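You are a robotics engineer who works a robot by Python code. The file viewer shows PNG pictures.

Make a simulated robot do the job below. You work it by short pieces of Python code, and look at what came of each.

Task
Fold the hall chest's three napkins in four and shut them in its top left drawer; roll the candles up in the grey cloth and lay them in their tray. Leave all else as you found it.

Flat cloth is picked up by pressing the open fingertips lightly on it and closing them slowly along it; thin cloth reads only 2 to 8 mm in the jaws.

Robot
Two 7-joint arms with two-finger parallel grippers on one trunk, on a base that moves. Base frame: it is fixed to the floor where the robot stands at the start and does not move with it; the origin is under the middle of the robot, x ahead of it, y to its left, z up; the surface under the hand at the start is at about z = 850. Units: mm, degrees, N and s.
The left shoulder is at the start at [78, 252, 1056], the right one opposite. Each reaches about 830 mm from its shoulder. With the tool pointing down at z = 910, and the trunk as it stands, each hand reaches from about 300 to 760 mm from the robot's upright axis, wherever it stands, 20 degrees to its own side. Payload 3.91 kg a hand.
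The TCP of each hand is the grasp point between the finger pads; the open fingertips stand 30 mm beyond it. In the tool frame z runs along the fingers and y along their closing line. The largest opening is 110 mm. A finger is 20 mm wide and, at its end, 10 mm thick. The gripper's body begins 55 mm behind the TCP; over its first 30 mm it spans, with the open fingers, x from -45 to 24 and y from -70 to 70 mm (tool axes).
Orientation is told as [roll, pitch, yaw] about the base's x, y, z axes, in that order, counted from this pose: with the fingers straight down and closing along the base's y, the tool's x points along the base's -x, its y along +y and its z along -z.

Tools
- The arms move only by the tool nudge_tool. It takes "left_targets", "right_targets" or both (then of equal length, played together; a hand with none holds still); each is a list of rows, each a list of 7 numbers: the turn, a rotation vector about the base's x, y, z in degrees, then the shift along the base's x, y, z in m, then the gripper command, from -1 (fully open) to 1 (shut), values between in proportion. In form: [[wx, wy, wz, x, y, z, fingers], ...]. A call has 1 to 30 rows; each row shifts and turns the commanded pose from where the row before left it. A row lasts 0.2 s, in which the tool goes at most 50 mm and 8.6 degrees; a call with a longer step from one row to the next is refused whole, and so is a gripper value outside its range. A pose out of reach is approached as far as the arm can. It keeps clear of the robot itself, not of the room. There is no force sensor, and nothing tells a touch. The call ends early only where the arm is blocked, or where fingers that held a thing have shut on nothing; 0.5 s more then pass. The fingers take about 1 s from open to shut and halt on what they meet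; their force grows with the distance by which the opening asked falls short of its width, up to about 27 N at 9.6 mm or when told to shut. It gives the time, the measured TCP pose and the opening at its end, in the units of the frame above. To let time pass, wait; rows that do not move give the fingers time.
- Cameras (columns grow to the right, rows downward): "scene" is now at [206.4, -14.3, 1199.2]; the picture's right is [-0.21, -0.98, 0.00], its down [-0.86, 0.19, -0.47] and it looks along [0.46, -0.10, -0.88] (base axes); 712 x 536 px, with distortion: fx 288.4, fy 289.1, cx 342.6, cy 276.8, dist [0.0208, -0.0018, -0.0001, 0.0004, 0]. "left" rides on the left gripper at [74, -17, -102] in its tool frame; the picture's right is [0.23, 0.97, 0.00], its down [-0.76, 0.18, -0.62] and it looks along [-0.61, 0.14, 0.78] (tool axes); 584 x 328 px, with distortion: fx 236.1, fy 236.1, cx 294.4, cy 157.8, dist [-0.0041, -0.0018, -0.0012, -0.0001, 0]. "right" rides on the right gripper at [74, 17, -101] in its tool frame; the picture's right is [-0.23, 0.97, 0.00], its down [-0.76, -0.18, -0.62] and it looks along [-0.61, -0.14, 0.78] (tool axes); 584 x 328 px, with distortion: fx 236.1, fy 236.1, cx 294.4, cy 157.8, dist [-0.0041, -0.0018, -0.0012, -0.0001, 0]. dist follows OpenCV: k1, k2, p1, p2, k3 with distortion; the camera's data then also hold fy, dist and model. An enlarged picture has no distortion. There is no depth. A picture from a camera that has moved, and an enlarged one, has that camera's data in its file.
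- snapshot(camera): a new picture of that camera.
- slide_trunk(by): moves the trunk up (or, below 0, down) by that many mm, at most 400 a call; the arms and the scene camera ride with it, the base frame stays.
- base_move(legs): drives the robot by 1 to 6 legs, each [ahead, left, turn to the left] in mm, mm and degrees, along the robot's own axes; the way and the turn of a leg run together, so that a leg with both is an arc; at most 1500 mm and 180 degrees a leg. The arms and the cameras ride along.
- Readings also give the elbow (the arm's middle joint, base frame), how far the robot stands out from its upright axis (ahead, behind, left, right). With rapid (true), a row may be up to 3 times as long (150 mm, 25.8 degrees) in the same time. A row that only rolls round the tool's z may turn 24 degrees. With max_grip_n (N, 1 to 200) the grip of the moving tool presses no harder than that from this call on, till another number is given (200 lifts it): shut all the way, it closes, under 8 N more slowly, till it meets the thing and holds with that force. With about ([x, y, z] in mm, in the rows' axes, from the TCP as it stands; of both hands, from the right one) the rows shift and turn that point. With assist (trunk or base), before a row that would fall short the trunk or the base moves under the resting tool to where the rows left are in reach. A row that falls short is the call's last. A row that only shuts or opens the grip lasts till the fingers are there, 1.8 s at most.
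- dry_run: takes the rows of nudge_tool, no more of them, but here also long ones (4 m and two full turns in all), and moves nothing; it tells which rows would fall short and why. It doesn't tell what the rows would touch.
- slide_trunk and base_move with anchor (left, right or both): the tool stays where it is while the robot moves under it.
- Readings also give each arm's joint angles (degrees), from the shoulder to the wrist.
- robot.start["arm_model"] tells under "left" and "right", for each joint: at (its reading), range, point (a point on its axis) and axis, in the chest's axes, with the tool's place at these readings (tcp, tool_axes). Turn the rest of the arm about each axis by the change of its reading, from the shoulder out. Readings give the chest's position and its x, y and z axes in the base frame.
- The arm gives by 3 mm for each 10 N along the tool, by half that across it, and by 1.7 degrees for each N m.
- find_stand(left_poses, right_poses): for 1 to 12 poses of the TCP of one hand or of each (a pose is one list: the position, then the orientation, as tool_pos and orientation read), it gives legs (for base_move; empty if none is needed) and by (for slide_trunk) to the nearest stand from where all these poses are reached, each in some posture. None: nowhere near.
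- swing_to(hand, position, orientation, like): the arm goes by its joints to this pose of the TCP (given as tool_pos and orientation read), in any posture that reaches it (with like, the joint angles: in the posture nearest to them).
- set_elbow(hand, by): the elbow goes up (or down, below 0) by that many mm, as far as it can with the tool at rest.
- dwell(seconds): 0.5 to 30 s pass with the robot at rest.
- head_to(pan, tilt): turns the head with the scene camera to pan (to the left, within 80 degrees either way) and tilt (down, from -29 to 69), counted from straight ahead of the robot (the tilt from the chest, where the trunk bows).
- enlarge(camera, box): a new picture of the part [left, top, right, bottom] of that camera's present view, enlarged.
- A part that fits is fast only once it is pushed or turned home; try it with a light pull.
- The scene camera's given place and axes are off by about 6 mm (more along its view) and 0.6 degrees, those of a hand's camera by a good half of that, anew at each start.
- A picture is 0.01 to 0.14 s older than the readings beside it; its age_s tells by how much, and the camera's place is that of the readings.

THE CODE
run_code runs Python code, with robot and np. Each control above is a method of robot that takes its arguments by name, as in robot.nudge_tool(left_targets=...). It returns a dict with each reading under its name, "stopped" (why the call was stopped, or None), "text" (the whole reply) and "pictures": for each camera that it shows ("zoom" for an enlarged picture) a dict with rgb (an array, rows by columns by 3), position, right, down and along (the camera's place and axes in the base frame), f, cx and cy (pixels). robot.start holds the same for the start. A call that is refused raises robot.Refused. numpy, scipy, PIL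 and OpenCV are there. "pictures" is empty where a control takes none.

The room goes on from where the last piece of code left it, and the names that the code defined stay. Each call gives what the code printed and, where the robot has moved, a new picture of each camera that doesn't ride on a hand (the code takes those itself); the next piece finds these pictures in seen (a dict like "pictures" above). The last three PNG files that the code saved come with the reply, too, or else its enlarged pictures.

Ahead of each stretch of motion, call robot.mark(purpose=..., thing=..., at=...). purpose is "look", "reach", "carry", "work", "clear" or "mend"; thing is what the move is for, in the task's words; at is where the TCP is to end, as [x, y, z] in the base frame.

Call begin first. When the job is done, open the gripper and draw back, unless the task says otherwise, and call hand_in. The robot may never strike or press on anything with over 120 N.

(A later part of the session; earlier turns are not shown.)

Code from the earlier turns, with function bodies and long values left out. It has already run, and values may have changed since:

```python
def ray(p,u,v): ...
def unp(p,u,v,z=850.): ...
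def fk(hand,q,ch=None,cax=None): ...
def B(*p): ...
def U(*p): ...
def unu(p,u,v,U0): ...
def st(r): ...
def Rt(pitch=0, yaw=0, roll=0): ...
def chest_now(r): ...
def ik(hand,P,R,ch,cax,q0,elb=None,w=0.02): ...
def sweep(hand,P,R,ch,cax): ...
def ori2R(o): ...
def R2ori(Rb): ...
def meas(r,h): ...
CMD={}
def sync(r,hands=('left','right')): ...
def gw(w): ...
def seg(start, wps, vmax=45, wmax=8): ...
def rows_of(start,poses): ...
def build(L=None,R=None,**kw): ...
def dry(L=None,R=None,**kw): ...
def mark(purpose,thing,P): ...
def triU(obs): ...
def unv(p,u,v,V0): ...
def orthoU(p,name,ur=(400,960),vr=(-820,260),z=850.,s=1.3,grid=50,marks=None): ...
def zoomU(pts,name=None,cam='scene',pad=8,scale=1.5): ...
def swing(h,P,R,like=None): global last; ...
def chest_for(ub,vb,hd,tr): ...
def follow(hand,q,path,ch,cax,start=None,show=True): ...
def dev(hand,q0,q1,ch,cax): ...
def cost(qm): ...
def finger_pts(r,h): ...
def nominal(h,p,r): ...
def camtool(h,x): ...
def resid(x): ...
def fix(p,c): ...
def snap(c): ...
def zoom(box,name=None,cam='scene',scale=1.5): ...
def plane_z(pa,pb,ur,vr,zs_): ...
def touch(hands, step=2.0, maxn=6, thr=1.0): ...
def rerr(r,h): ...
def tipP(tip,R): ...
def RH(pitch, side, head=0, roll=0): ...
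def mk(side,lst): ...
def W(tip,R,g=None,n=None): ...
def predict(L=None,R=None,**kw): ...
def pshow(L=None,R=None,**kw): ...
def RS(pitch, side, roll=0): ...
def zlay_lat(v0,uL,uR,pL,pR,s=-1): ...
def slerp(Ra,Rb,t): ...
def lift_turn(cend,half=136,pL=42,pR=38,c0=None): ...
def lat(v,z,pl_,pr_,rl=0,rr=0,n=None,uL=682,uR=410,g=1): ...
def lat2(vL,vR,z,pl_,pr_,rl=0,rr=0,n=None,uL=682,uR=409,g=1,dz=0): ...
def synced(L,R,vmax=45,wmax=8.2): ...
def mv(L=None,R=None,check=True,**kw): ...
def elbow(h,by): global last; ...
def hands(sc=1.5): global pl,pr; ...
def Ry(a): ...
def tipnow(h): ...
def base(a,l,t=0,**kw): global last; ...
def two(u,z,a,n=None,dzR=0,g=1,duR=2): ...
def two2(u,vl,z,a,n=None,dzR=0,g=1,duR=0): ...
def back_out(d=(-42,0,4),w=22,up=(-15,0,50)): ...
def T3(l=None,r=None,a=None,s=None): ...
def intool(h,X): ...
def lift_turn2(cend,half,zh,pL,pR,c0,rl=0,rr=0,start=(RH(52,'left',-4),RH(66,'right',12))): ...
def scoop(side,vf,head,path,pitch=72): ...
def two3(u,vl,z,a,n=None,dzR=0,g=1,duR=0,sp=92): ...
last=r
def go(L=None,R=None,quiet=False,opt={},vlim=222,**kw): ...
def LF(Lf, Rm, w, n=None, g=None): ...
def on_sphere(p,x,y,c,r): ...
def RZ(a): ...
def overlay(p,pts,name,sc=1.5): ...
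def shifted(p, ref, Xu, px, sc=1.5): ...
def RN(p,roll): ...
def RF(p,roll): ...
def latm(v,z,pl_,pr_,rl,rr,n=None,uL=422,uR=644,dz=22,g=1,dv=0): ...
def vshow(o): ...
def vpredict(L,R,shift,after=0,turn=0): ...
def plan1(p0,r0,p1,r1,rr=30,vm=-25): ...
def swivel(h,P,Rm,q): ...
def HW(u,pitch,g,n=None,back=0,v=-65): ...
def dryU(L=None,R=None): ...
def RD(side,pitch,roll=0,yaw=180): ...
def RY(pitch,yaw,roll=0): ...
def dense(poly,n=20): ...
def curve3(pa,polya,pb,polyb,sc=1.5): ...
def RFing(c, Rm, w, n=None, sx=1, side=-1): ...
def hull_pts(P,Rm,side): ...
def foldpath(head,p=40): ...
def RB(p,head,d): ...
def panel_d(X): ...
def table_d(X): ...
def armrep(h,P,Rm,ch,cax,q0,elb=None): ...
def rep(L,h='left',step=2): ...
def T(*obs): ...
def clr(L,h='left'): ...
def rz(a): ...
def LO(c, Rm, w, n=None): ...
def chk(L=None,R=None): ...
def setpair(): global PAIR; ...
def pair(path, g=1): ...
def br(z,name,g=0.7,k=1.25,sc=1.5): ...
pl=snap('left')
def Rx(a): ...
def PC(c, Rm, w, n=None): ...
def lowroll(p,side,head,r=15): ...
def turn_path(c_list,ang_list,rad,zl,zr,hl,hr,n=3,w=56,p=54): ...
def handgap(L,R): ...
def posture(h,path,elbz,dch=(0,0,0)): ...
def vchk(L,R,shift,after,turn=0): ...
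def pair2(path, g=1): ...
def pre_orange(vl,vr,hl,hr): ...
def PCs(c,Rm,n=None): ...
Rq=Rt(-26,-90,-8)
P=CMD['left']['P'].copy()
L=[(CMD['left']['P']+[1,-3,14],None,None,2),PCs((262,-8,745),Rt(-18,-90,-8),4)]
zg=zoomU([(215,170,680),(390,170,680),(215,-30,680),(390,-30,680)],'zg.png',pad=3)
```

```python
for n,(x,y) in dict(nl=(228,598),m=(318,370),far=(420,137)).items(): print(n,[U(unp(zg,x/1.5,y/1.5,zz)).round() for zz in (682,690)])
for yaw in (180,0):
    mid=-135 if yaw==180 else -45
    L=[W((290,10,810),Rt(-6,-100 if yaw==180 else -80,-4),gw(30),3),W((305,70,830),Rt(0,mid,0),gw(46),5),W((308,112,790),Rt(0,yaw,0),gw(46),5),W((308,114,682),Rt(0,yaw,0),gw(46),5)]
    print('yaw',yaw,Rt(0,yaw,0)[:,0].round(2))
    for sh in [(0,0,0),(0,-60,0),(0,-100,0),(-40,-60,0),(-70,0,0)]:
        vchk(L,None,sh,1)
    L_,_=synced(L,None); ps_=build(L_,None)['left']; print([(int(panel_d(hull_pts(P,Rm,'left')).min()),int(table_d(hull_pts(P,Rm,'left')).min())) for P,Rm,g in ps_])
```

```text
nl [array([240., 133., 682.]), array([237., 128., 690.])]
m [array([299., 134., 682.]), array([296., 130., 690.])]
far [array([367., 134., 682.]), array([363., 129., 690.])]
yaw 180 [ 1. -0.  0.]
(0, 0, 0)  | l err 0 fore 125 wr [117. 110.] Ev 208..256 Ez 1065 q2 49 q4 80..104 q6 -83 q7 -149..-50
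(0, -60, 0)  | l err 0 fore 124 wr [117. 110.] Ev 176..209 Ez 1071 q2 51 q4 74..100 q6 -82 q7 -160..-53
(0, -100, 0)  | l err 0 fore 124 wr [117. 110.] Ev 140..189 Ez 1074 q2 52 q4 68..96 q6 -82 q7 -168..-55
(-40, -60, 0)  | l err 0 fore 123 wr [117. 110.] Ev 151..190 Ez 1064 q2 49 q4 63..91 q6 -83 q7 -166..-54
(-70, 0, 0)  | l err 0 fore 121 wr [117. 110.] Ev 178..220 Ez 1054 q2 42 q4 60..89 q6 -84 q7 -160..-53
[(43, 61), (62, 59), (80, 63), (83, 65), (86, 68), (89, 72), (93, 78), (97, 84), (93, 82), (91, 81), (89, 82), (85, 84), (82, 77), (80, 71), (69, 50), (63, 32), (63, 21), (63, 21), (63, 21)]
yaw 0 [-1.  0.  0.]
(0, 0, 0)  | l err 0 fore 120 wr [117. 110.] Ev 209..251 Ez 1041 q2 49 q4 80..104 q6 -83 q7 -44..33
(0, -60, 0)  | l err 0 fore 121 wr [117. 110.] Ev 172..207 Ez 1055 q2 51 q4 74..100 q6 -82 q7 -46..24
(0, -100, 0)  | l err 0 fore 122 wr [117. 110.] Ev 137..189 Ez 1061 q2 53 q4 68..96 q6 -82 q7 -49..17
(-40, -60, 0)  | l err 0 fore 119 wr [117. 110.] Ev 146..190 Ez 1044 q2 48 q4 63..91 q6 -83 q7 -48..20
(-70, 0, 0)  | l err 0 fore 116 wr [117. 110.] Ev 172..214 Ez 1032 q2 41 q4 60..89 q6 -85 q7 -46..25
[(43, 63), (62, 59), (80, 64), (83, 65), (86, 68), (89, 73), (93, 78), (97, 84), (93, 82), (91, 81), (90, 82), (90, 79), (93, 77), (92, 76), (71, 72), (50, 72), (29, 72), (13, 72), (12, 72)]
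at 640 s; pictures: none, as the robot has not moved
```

```python
mark('mend','green napkin',(306,112,712))
L=[W((278,5,790),Rt(-12,-85,-6),gw(20),2),W((298,70,830),Rt(-4,-60,6),gw(40),5)]
R=[W((338,-215,880),RH(22,'right',8),gw(40),2),W((350,-330,900),RH(50,'right',16),gw(56),5)]
chk(L,R); print(handgap(L,R).min())
r=mv(L,R,vlim=244)
base(0,-45)
Rk=Rt(-5,0,0)
L=[W((306,85,810),Rt(-5,-20,2),gw(46),4),W((304,112,745),Rk,gw(46),4)]
chk(L,None)
r=mv(L,None,vlim=240)
hands()
zg=zoomU([(215,200,680),(390,200,680),(215,-30,680),(390,-30,680)],'zg.png',pad=3)
```

```text
left err 0.0 fore-panel 187 wrist-table/panel [140. 149.] hull panel 45.0 table 58.0 low v None | elbow v 208.0 238.0 end [  76.  238. 1099.] q2 49.0 q4 103.0 q6 -90.0 -83.0 q7 -45.0 -16.0
right err 0.0 fore-panel 262 wrist-table/panel [218. 200.] hull panel 94.0 table 125.0 low v None | elbow v -670.0 -512.0 end [ 199. -670. 1136.] q2 2.0 q4 122.0 q6 -79.0 -74.0 q7 -5.0 7.0
112.0
left t 641.6 at [301.9  67.4 860. ] err [1.8 0.5 0.2] rot err [-0.1 -0.   0.1] w 39.9 elbow [  76.  238. 1097.] q [ 70.  57. -70. 103.  67. -90. -16.]
right t 641.6 at [ 329.9 -337.1  919.1] err [ 2.  -0.7 -0.2] rot err [0.2 0.2 0.1] w 55.6 elbow [ 202. -669. 1142.] q [  96.   30. -111.  122.   14.  -73.    8.]
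base None [-129.  -322.1    0. ] -5.3 tips [299.5  26.4 830. ] [ 352.3 -374.3  899.4] w 39.9 55.6
left err 0.0 fore-panel 175 wrist-table/panel [123. 145.] hull panel 58.0 table 65.0 low v None | elbow v 196.0 207.0 end [  48.  199. 1075.] q2 57.0 q4 101.0 q6 -89.0 -76.0 q7 -11.0 22.0
left t 645.3 at [306.6 111.5 774.6] err [-0.  -0.5 -0.3] rot err [-0.   0.2  0.1] w 45.8 elbow [  49.  198. 1074.] q [ 59.  58. -64.  83.  70. -76.  22.]
at 645 s; pictures: scene, l0.png, r0.png, zg.png
```

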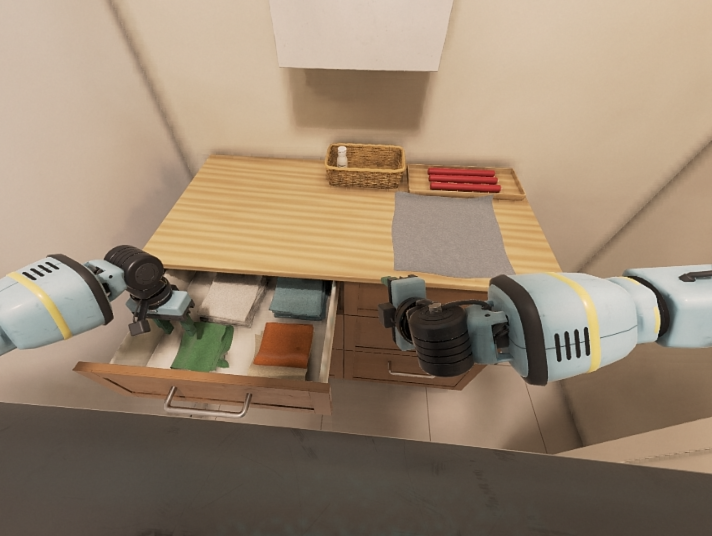

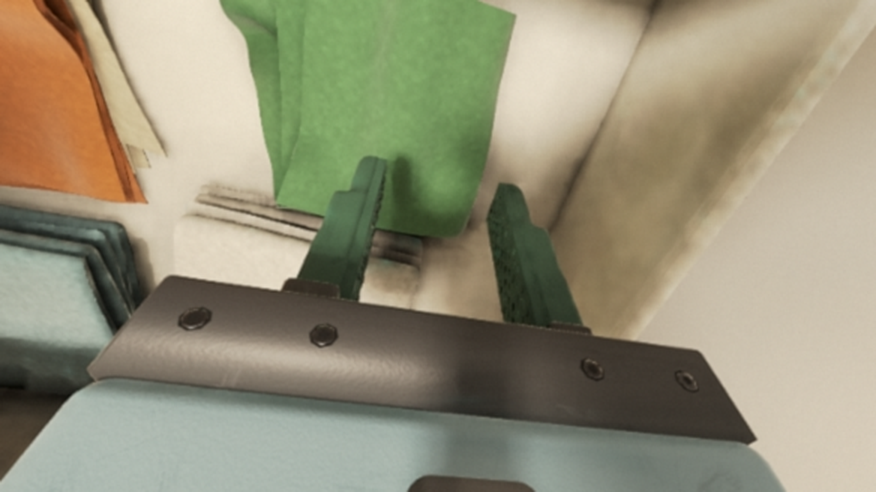

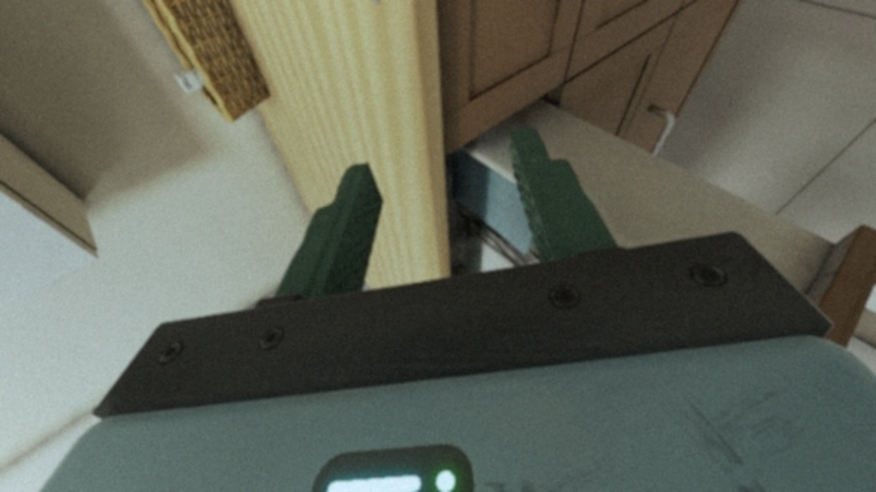

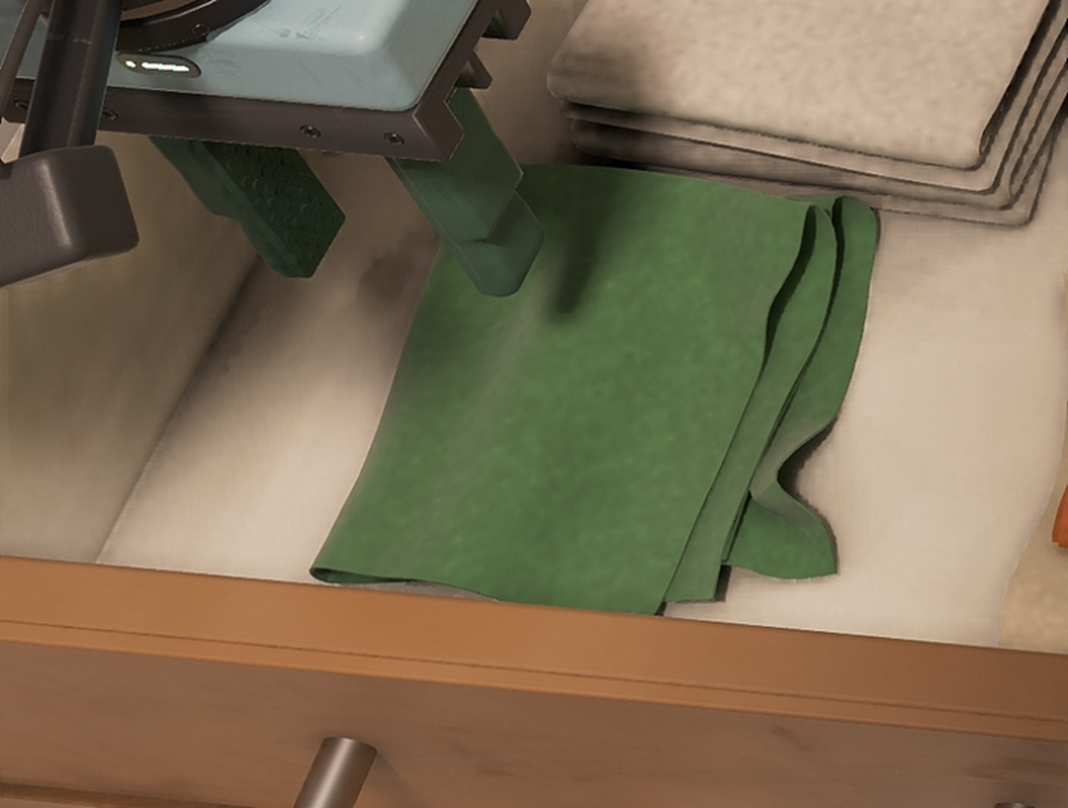

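```python
for x,y in [(515,15),(492,135),(465,232),(280,205)]: print((x,y),[U(unp(pl,x/1.5,y/1.5,zz)).round() for zz in (682,690)])
for x,y in [(655,5),(555,220)]: print('floor',(x,y),U(unp(pl,x/1.5,y/1.5,677)).round())
for x,y in [(850,25),(630,330)]: print('top',(x,y),U(unp(pl,x/1.5,y/1.5,770)).round())
for x,y in [(90,370),(752,438),(165,277),(700,350)]:
    d=U(ray(pl,x/1.5,y/1.5)); o=U(pl['position']); P,Rm=meas(last,'left'); ol=Rm.T@(o-P); dl=Rm.T@d; t=(24-ol[0])/dl[0]; print('body',(ol+t*dl).round())
```

```text
(515, 15) [array([238., 134., 682.]), array([238., 132., 690.])]
(492, 135) [array([295., 140., 682.]), array([293., 139., 690.])]
(465, 232) [array([361., 142., 682.]), array([356., 140., 690.])]
(280, 205) [array([366.,  24., 682.]), array([361.,  27., 690.])]
floor (655, 5) [219. 200. 677.]
floor (555, 220) [342. 200. 677.]
top (850, 25) [221. 207. 770.]
top (630, 330) [343. 209. 770.]
body [ 24. -52. -73.]
body [ 24.  49. -73.]
body [ 24. -52. -56.]
body [ 24.  50. -56.]
at 645 s; pictures: none, as the robot has not moved
```

```python
Rk=Rt(-3,0,-3)
mark('reach','green napkin',(299,104,711))
L=[W((298,124,705),Rk,gw(44),2),W((298,124,685),Rk,gw(44),2)]
chk(L,None)
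r=mv(L,None,vlim=240)
touch(['left'],1.5,6,thr=0.7)
hands()
zg=zoomU([(215,200,680),(390,200,680),(215,-30,680),(390,-30,680)],'zg.png',pad=3)
print(tipnow('left'))
```

```text
left err 0.0 fore-panel 123 wrist-table/panel [118. 109.] hull panel 9.0 table 70.0 low v (np.float64(57.0), np.float64(200.0), np.float64(765.0)) | elbow v 188.0 198.0 end [  43.  188. 1052.] q2 55.0 q4 80.0 q6 -72.0 -66.0 q7 15.0 20.0
left t 646.5 at [299.6 125.6 714.5] err [ 0.   0.  -0.4] rot err [-0.1  0.1 -0.1] w 43.0 elbow [  43.  188. 1050.] q [ 54.  55. -64.  73.  71. -66.  15.]
left cmd 713.4 z 713.3 lag 0.3
left cmd 711.9 z 712.1 lag 0.6
left cmd 710.4 z 710.9 lag 0.9
[298.  124.  680.5]
at 648 s; pictures: scene, l0.png, r0.png, zg.png
```

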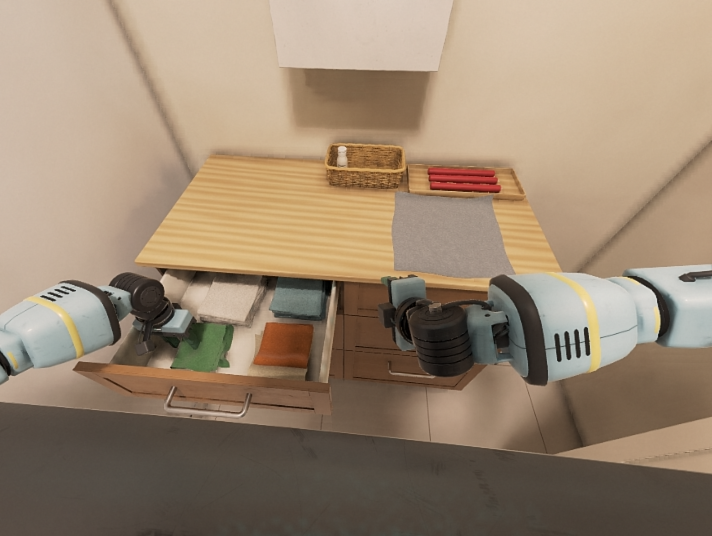

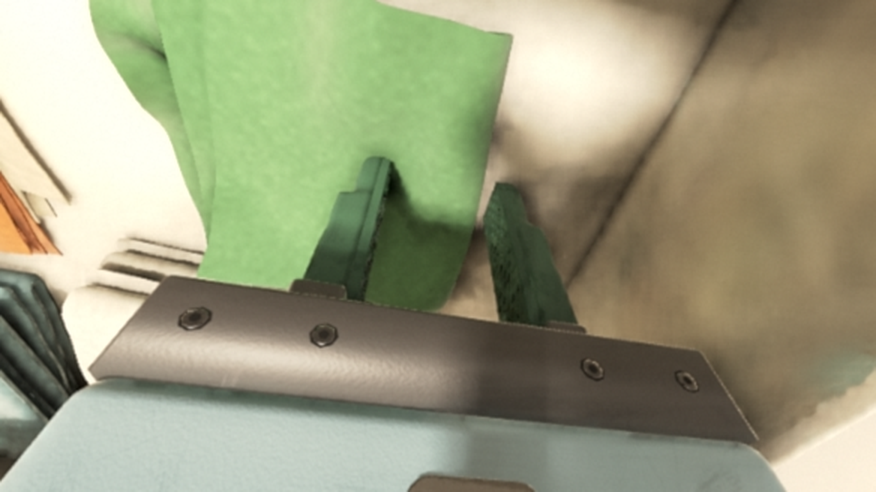

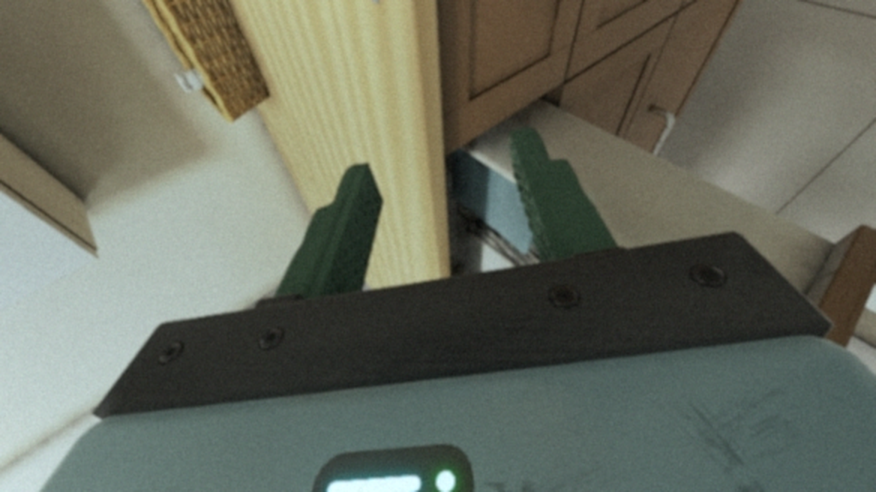

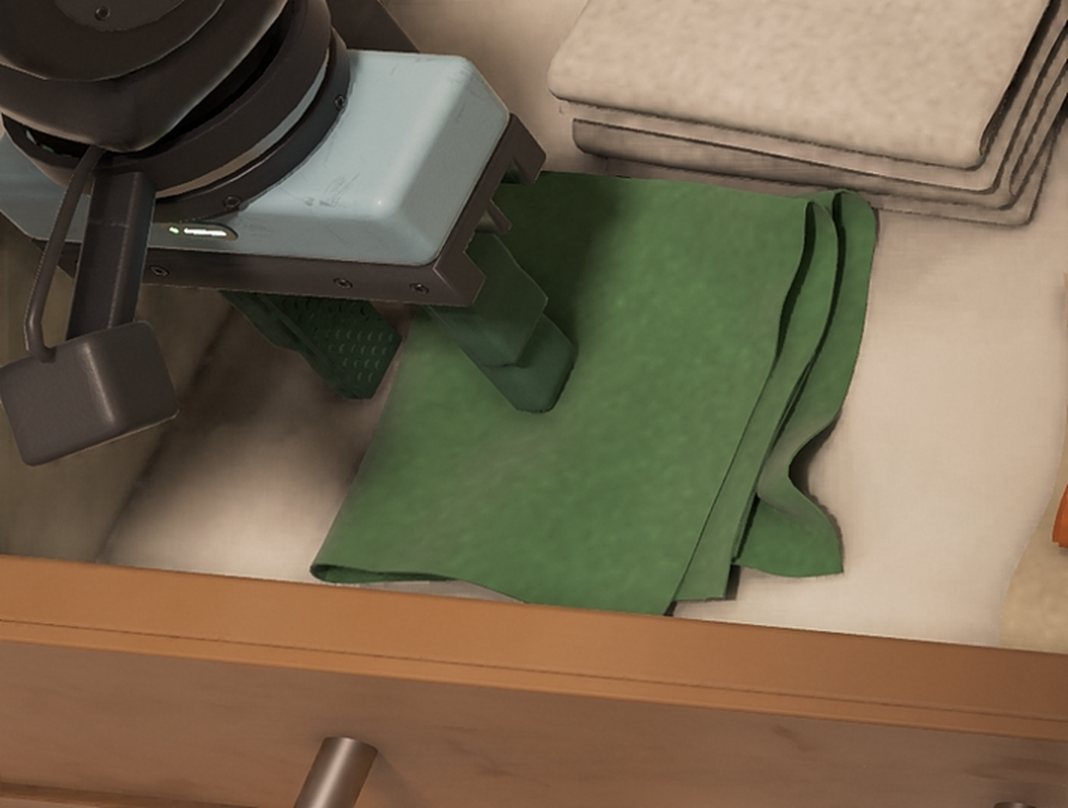

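```python
L=[W((298,124-(44-w)/2*0.9,679.5),Rk,gw(w) if w else 1,2) for w in (36,27,18,10)]+[W((298,107.5,679.8),Rk,1,2),W((298,107.5,679.8),Rk,1,2)]
r=mv(L,None,vlim=240)
hands()
zg=zoomU([(215,200,680),(390,200,680),(215,-30,680),(390,-30,680)],'zg.png',pad=3)
```

```text
left t 655.8 at [300.1 109.3 711.2] err [0.5 0.2 1.5] rot err [ 0.2  0.1 -0.2] w 8.4 elbow [  45.  183. 1045.] q [ 54.  54. -64.  75.  69. -66.  18.]
at 656 s; pictures: scene, l0.png, r0.png, zg.png
```

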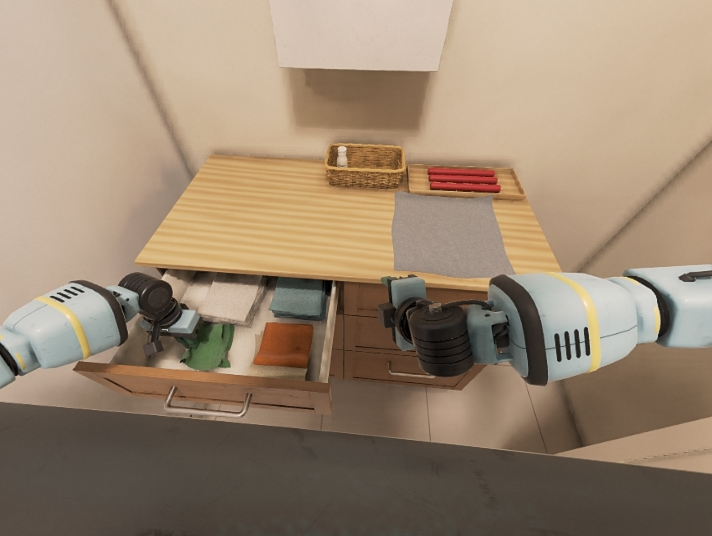

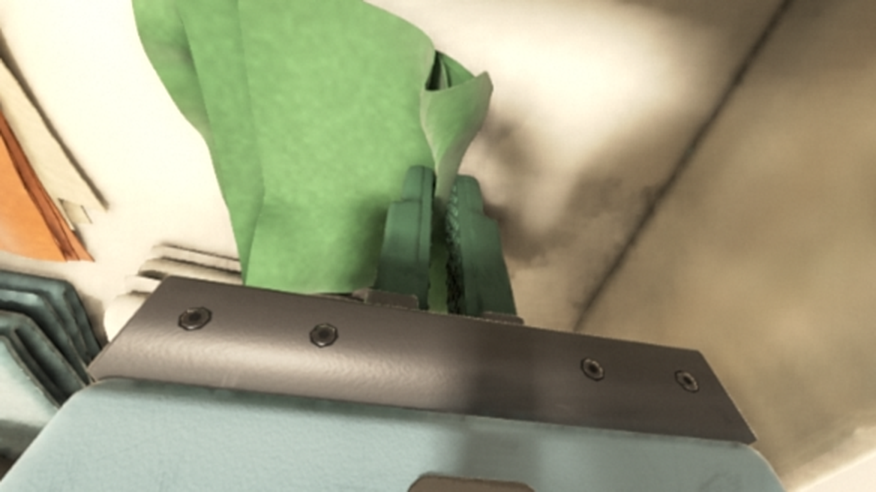

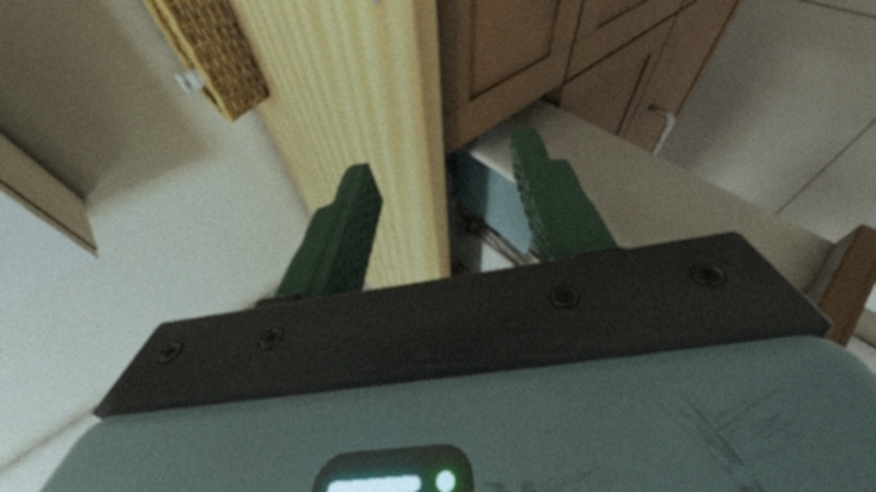

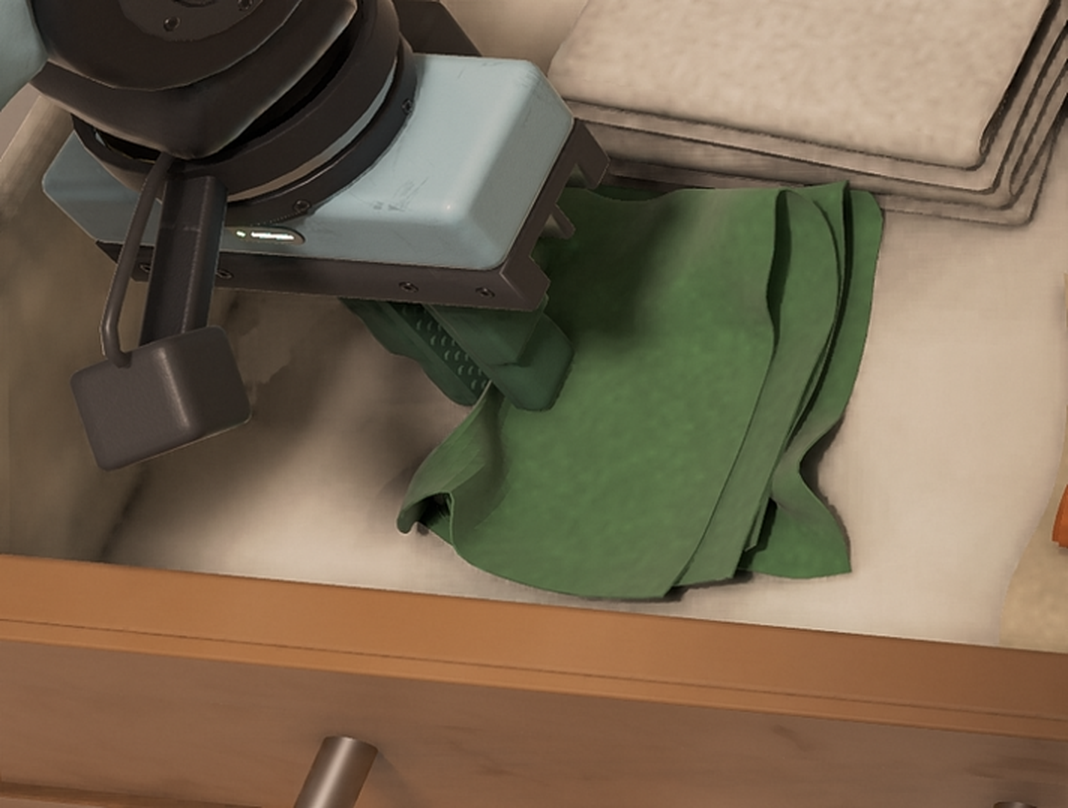

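```python
mark('carry','green napkin',(490,-210,884))
L=[W((296,98,725),Rt(-3,0,0),1,3),W((296,60,800),Rt(-2,0,0),1,3),W((305,-10,880),Rt(0,15,0),1,4),W((330,-110,925),Rt(0,55,0),1,6),W((355,-190,930),Rt(4,90,0),1,6)]
R=[(CMD['right']['P']+[0,-20*i,0],None,None,w[3]) for i,w in enumerate(L)]
chk(L,R); print(handgap(L,R).min()); rep(L,'left',3)
```

```text
left err 0.0 fore-panel 130 wrist-table/panel [120. 111.] hull panel 8.0 table 76.0 low v None | elbow v 50.0 208.0 end [ 172.   50. 1052.] q2 25.0 q4 109.0 q6 -109.0 -68.0 q7 20.0 149.0
right err 0.0 fore-panel 297 wrist-table/panel [249. 225.] hull panel 132.0 table 180.0 low v None | elbow v -785.0 -713.0 end [ 160. -785. 1159.] q2 30.0 q4 127.0 q6 -73.0 -64.0 q7 5.0 8.0
166.0
[[  43  188 1052   54   55  -64   78   68  -68   20]
 [  40  202 1073   57   59  -63   90   67  -75   29]
 [  47  206 1089   62   60  -61  102   68  -84   41]
 [  72  193 1092   67   56  -59  109   69  -94   61]
 [ 106  161 1079   70   48  -57  109   68 -100   87]
 [ 139  121 1071   73   39  -56  106   67 -106  111]
 [ 157   88 1060   73   32  -56  104   62 -108  130]
 [ 172   50 1052   73   25  -55  101   57 -109  149]] [  73.   25.  -55.  101.   57. -109.  149.] err 0.0
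hull 8.0 76.0 tip-table 107.0
at 656 s; pictures: none, as the robot has not moved
```

```python
L=[W((296,98,725),Rt(-3,0,0),1,3),W((294,60,800),Rt(-2,0,0),1,3),W((305,-10,872),Rt(0,15,0),1,4),W((320,-70,900),Rt(0,40,-3),1,4)]
chk(L,None)
r=mv(L,None,vlim=240)
elbow('left',100)
hands()
z=zoomU([(230,60,900),(420,-200,900),(230,-200,740),(420,60,740)],'z1.png')
```

```text
left err 0.0 fore-panel 130 wrist-table/panel [120. 111.] hull panel 8.0 table 76.0 low v None | elbow v 159.0 209.0 end [ 106.  159. 1075.] q2 47.0 q4 109.0 q6 -98.0 -68.0 q7 20.0 91.0
left t 659.2 at [319.8 -68.6 929.9] err [-0.2 -0.1 -0.1] rot err [ 0.  -0.   0.1] w 2.8 elbow [ 106.  161. 1076.] q [ 69.  48. -57. 108.  69. -98.  91.]
left elbow [ 129.  177. 1179.] q [100.  52. -96. 108.  83. -77.  97.] None
at 662 s; pictures: scene, l0.png, r0.png, z1.png
```

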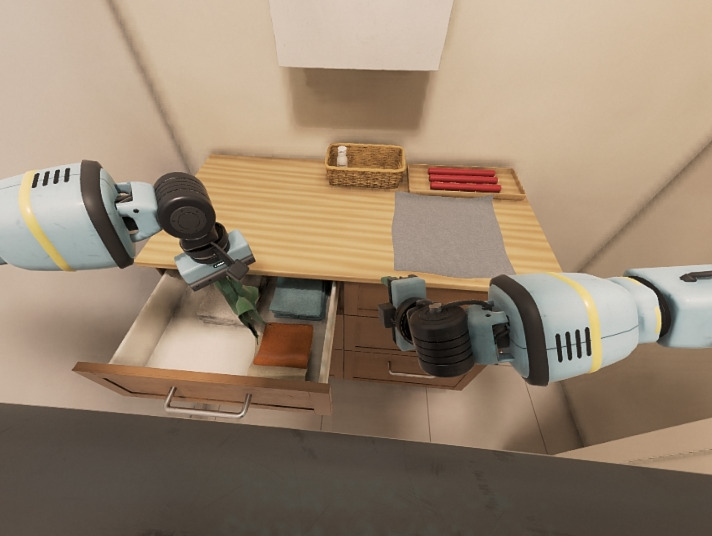

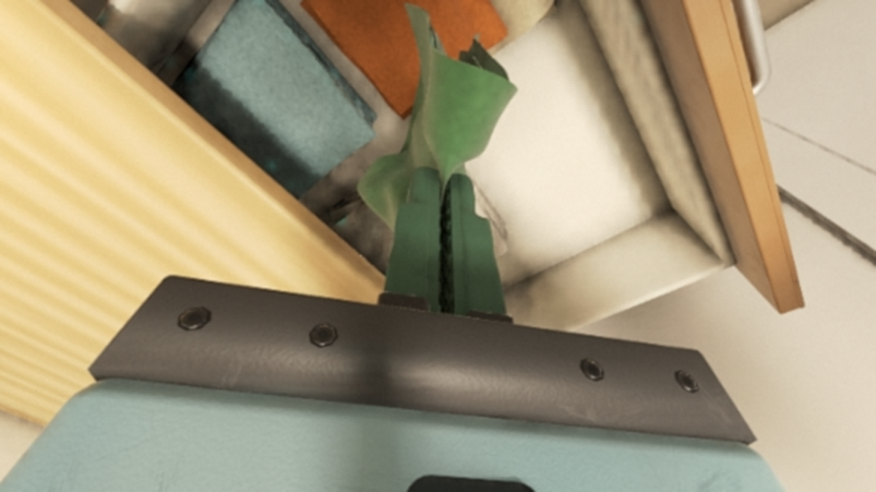

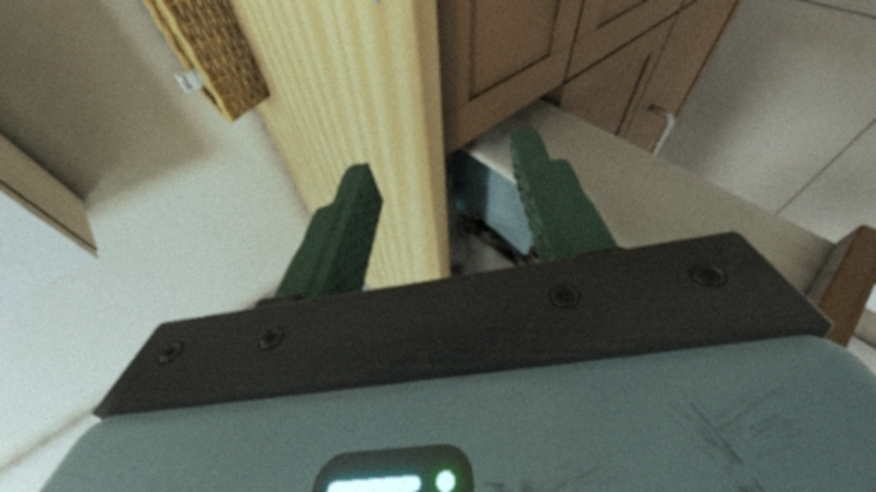

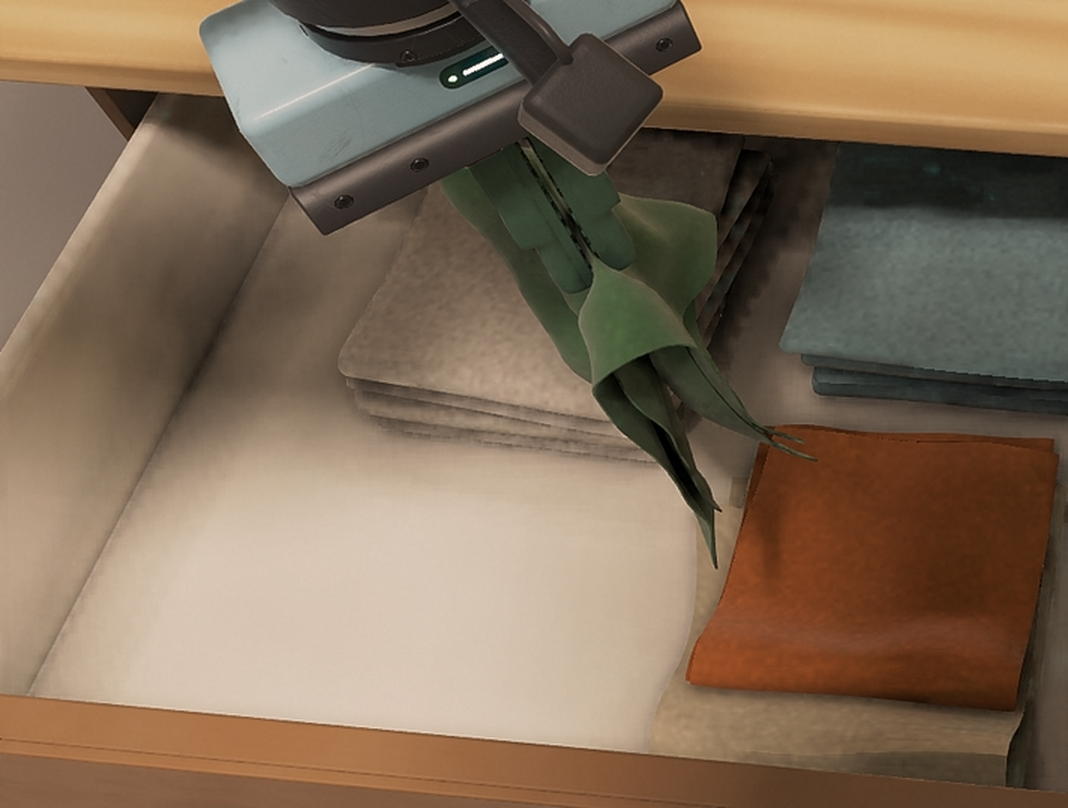

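```python
L=[W((345,-115,902),Rt(2,68,-5),1,4),W((372,-150,903),Rt(4,90,-6),1,4)]
chk(L,None); rep(L,'left',2)
R=[(CMD['right']['P'],None,None,w[3]) for i,w in enumerate(L)]; print(handgap(L,R).min())
r=mv(L,None,vlim=240)
hands()
z=zoomU([(300,-30,920),(480,-280,920),(300,-280,740),(480,-30,740)],'z1.png')
```

```text
left err 0.0 fore-panel 319 wrist-table/panel [227. 271.] hull panel 168.0 table 140.0 low v None | elbow v 120.0 170.0 end [ 178.  120. 1167.] q2 39.0 q4 107.0 q6 -77.0 -75.0 q7 104.0 150.0
[[ 137  170 1178  100   51  -96  107   83  -77  104]
 [ 150  156 1174   99   47  -95  105   83  -76  119]
 [ 162  142 1171   99   44  -94  103   82  -76  132]
 [ 172  128 1168   98   41  -93  100   81  -75  144]] [ 98.  39. -93.  99.  81. -75. 150.] err 0.0
hull 168.0 140.0 tip-table 76.0
141.0
left t 664.0 at [ 369.8 -146.7  932.8] err [-0.1  0.2  0. ] rot err [-0.  -0.3  0.1] w 2.4 elbow [ 177.  120. 1169.] q [ 98.  39. -93.  98.  81. -75. 150.]
at 665 s; pictures: scene, l0.png, r0.png, z1.png
```

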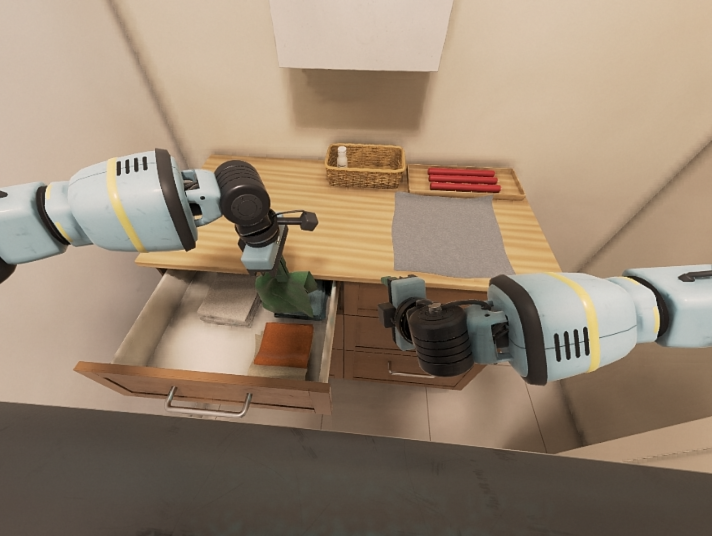

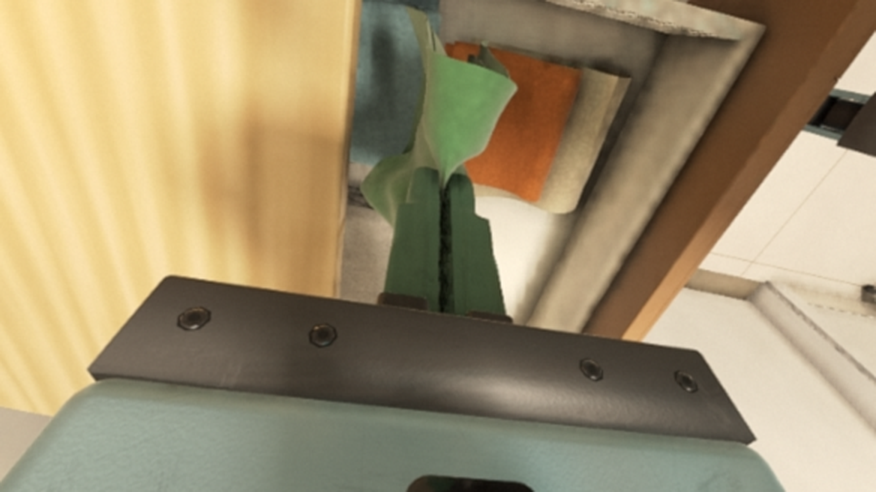

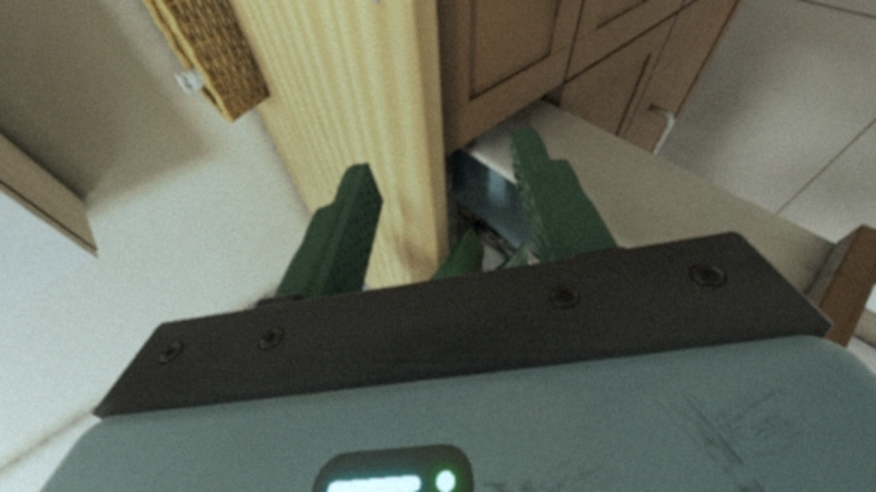

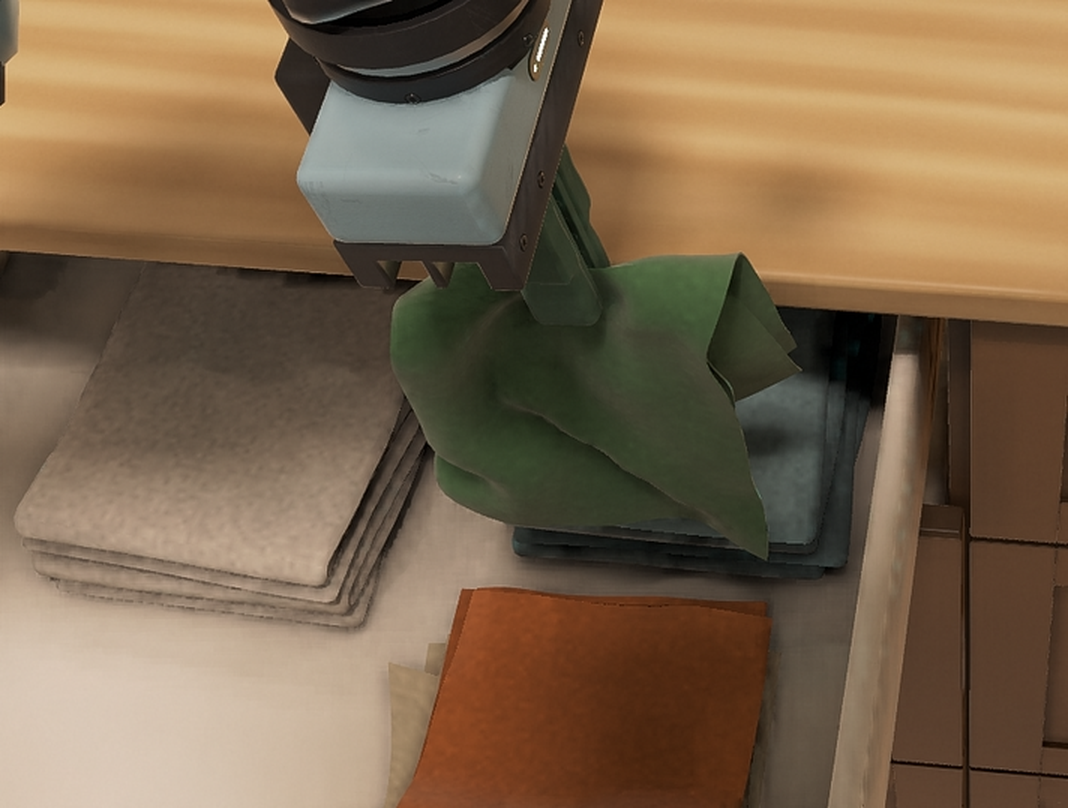

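```python
Rd=Rt(6,88,-6)
L=[W((425,-152,905),Rd,1,3),W((475,-154,900),Rd,1,3),W((512,-156,880),Rd,1,3)]
chk(L,None)
r=mv(L,None,vlim=240)
hands()
z=zoomU([(340,-30,850),(600,-280,850),(340,-280,850),(600,-30,850)],'z1.png')
```

```text
left err 0.0 fore-panel 325 wrist-table/panel [194. 300.] hull panel 191.0 table 105.0 low v None | elbow v 13.0 112.0 end [ 223.   13. 1153.] q2 19.0 q4 94.0 q6 -74.0 -72.0 q7 122.0 146.0
left t 667.3 at [ 508.  -153.4  909.1] err [-0.8 -0.6 -0.6] rot err [ 0.  -0.3  0.3] w 2.4 elbow [ 223.   15. 1151.] q [ 96.  20. -90.  54.  85. -72. 122.]
at 667 s; pictures: scene, l0.png, r0.png, z1.png
```

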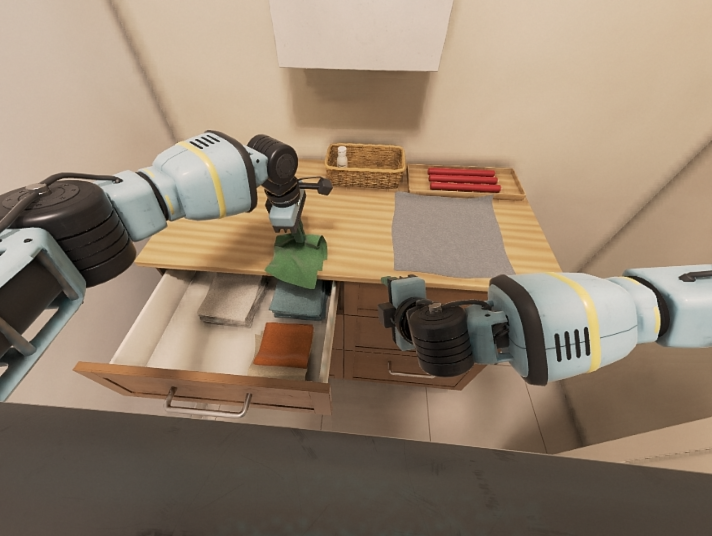

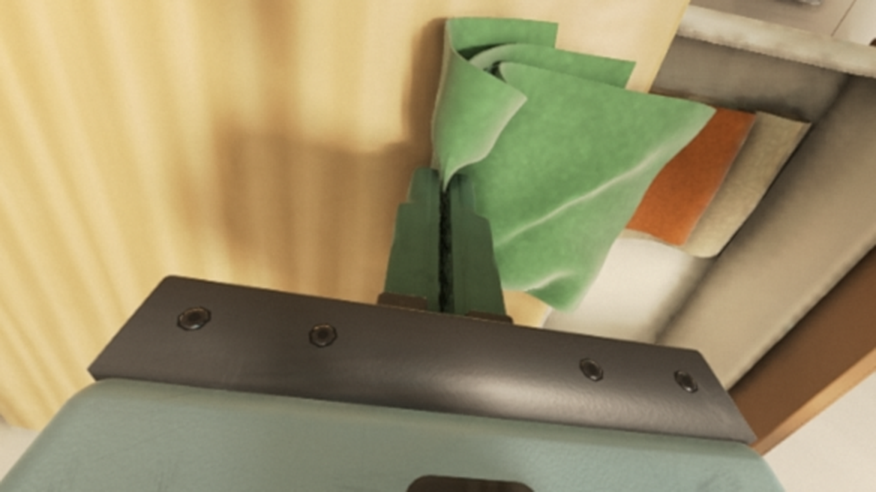

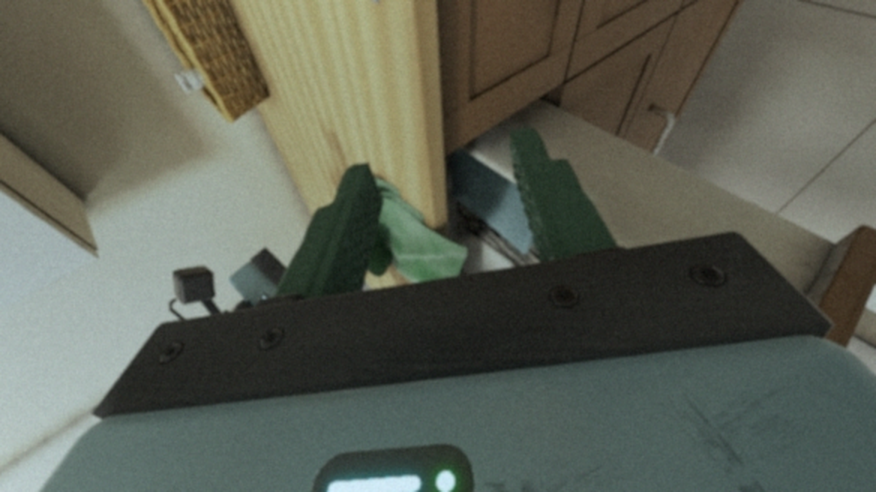

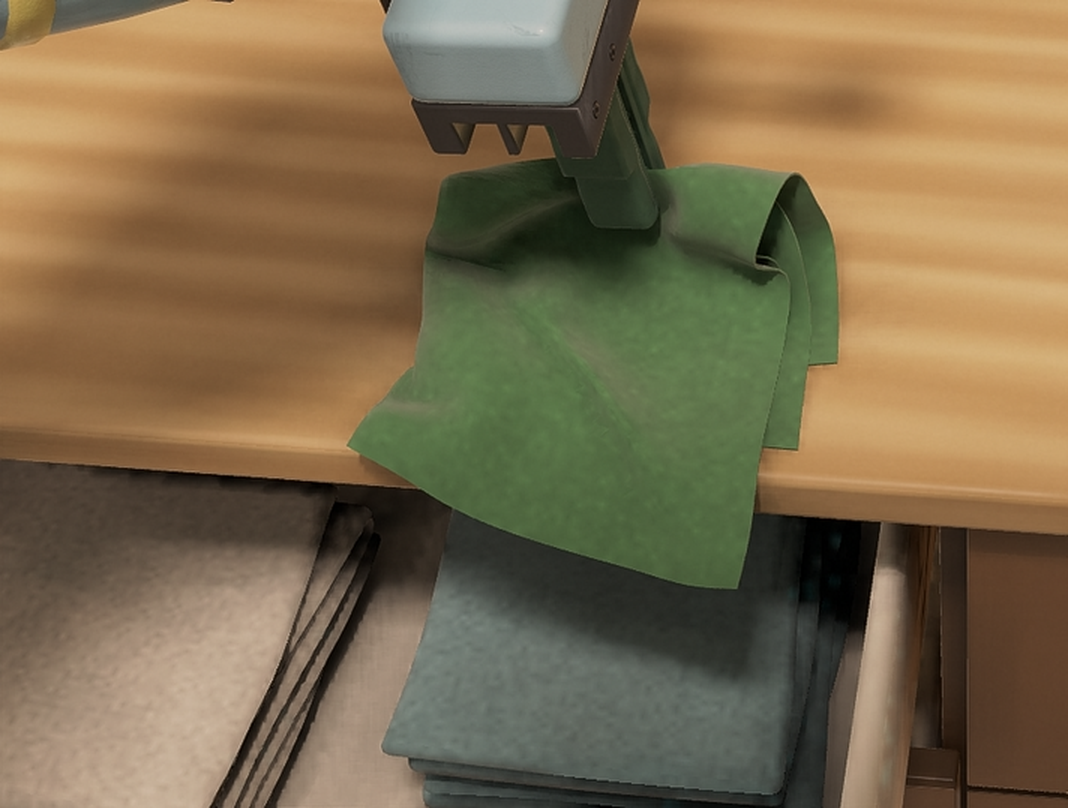

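```python
L=[W((516,-156,868),Rd,1,2),W((518,-156,862),Rd,1,1),W((520,-156,863),Rd,gw(26),2),W((522,-156,900),Rd,gw(30),2),W((470,-125,950),Rt(10,40,-8),gw(44),5)]
mark('clear','green napkin',(470,-125,978))
chk(L,None)
r=mv(L,None,vlim=240)
z=zoomU([(340,-30,850),(600,-280,850),(340,-280,850),(600,-30,850)],'z1.png')
hands()
```

```text
left err 0.0 fore-panel 314 wrist-table/panel [176. 361.] hull panel 263.0 table 87.0 low v None | elbow v -2.0 99.0 end [ 193.   99. 1187.] q2 17.0 q4 80.0 q6 -74.0 -71.0 q7 84.0 121.0
left t 670.4 at [ 464.7 -121.8  979.1] err [-0.1 -1.  -0.2] rot err [ 0.2 -0.   0.1] w 44.8 elbow [ 193.   99. 1185.] q [102.  35. -89.  80.  84. -74.  84.]
at 670 s; pictures: scene, z1.png, l0.png, r0.png
```

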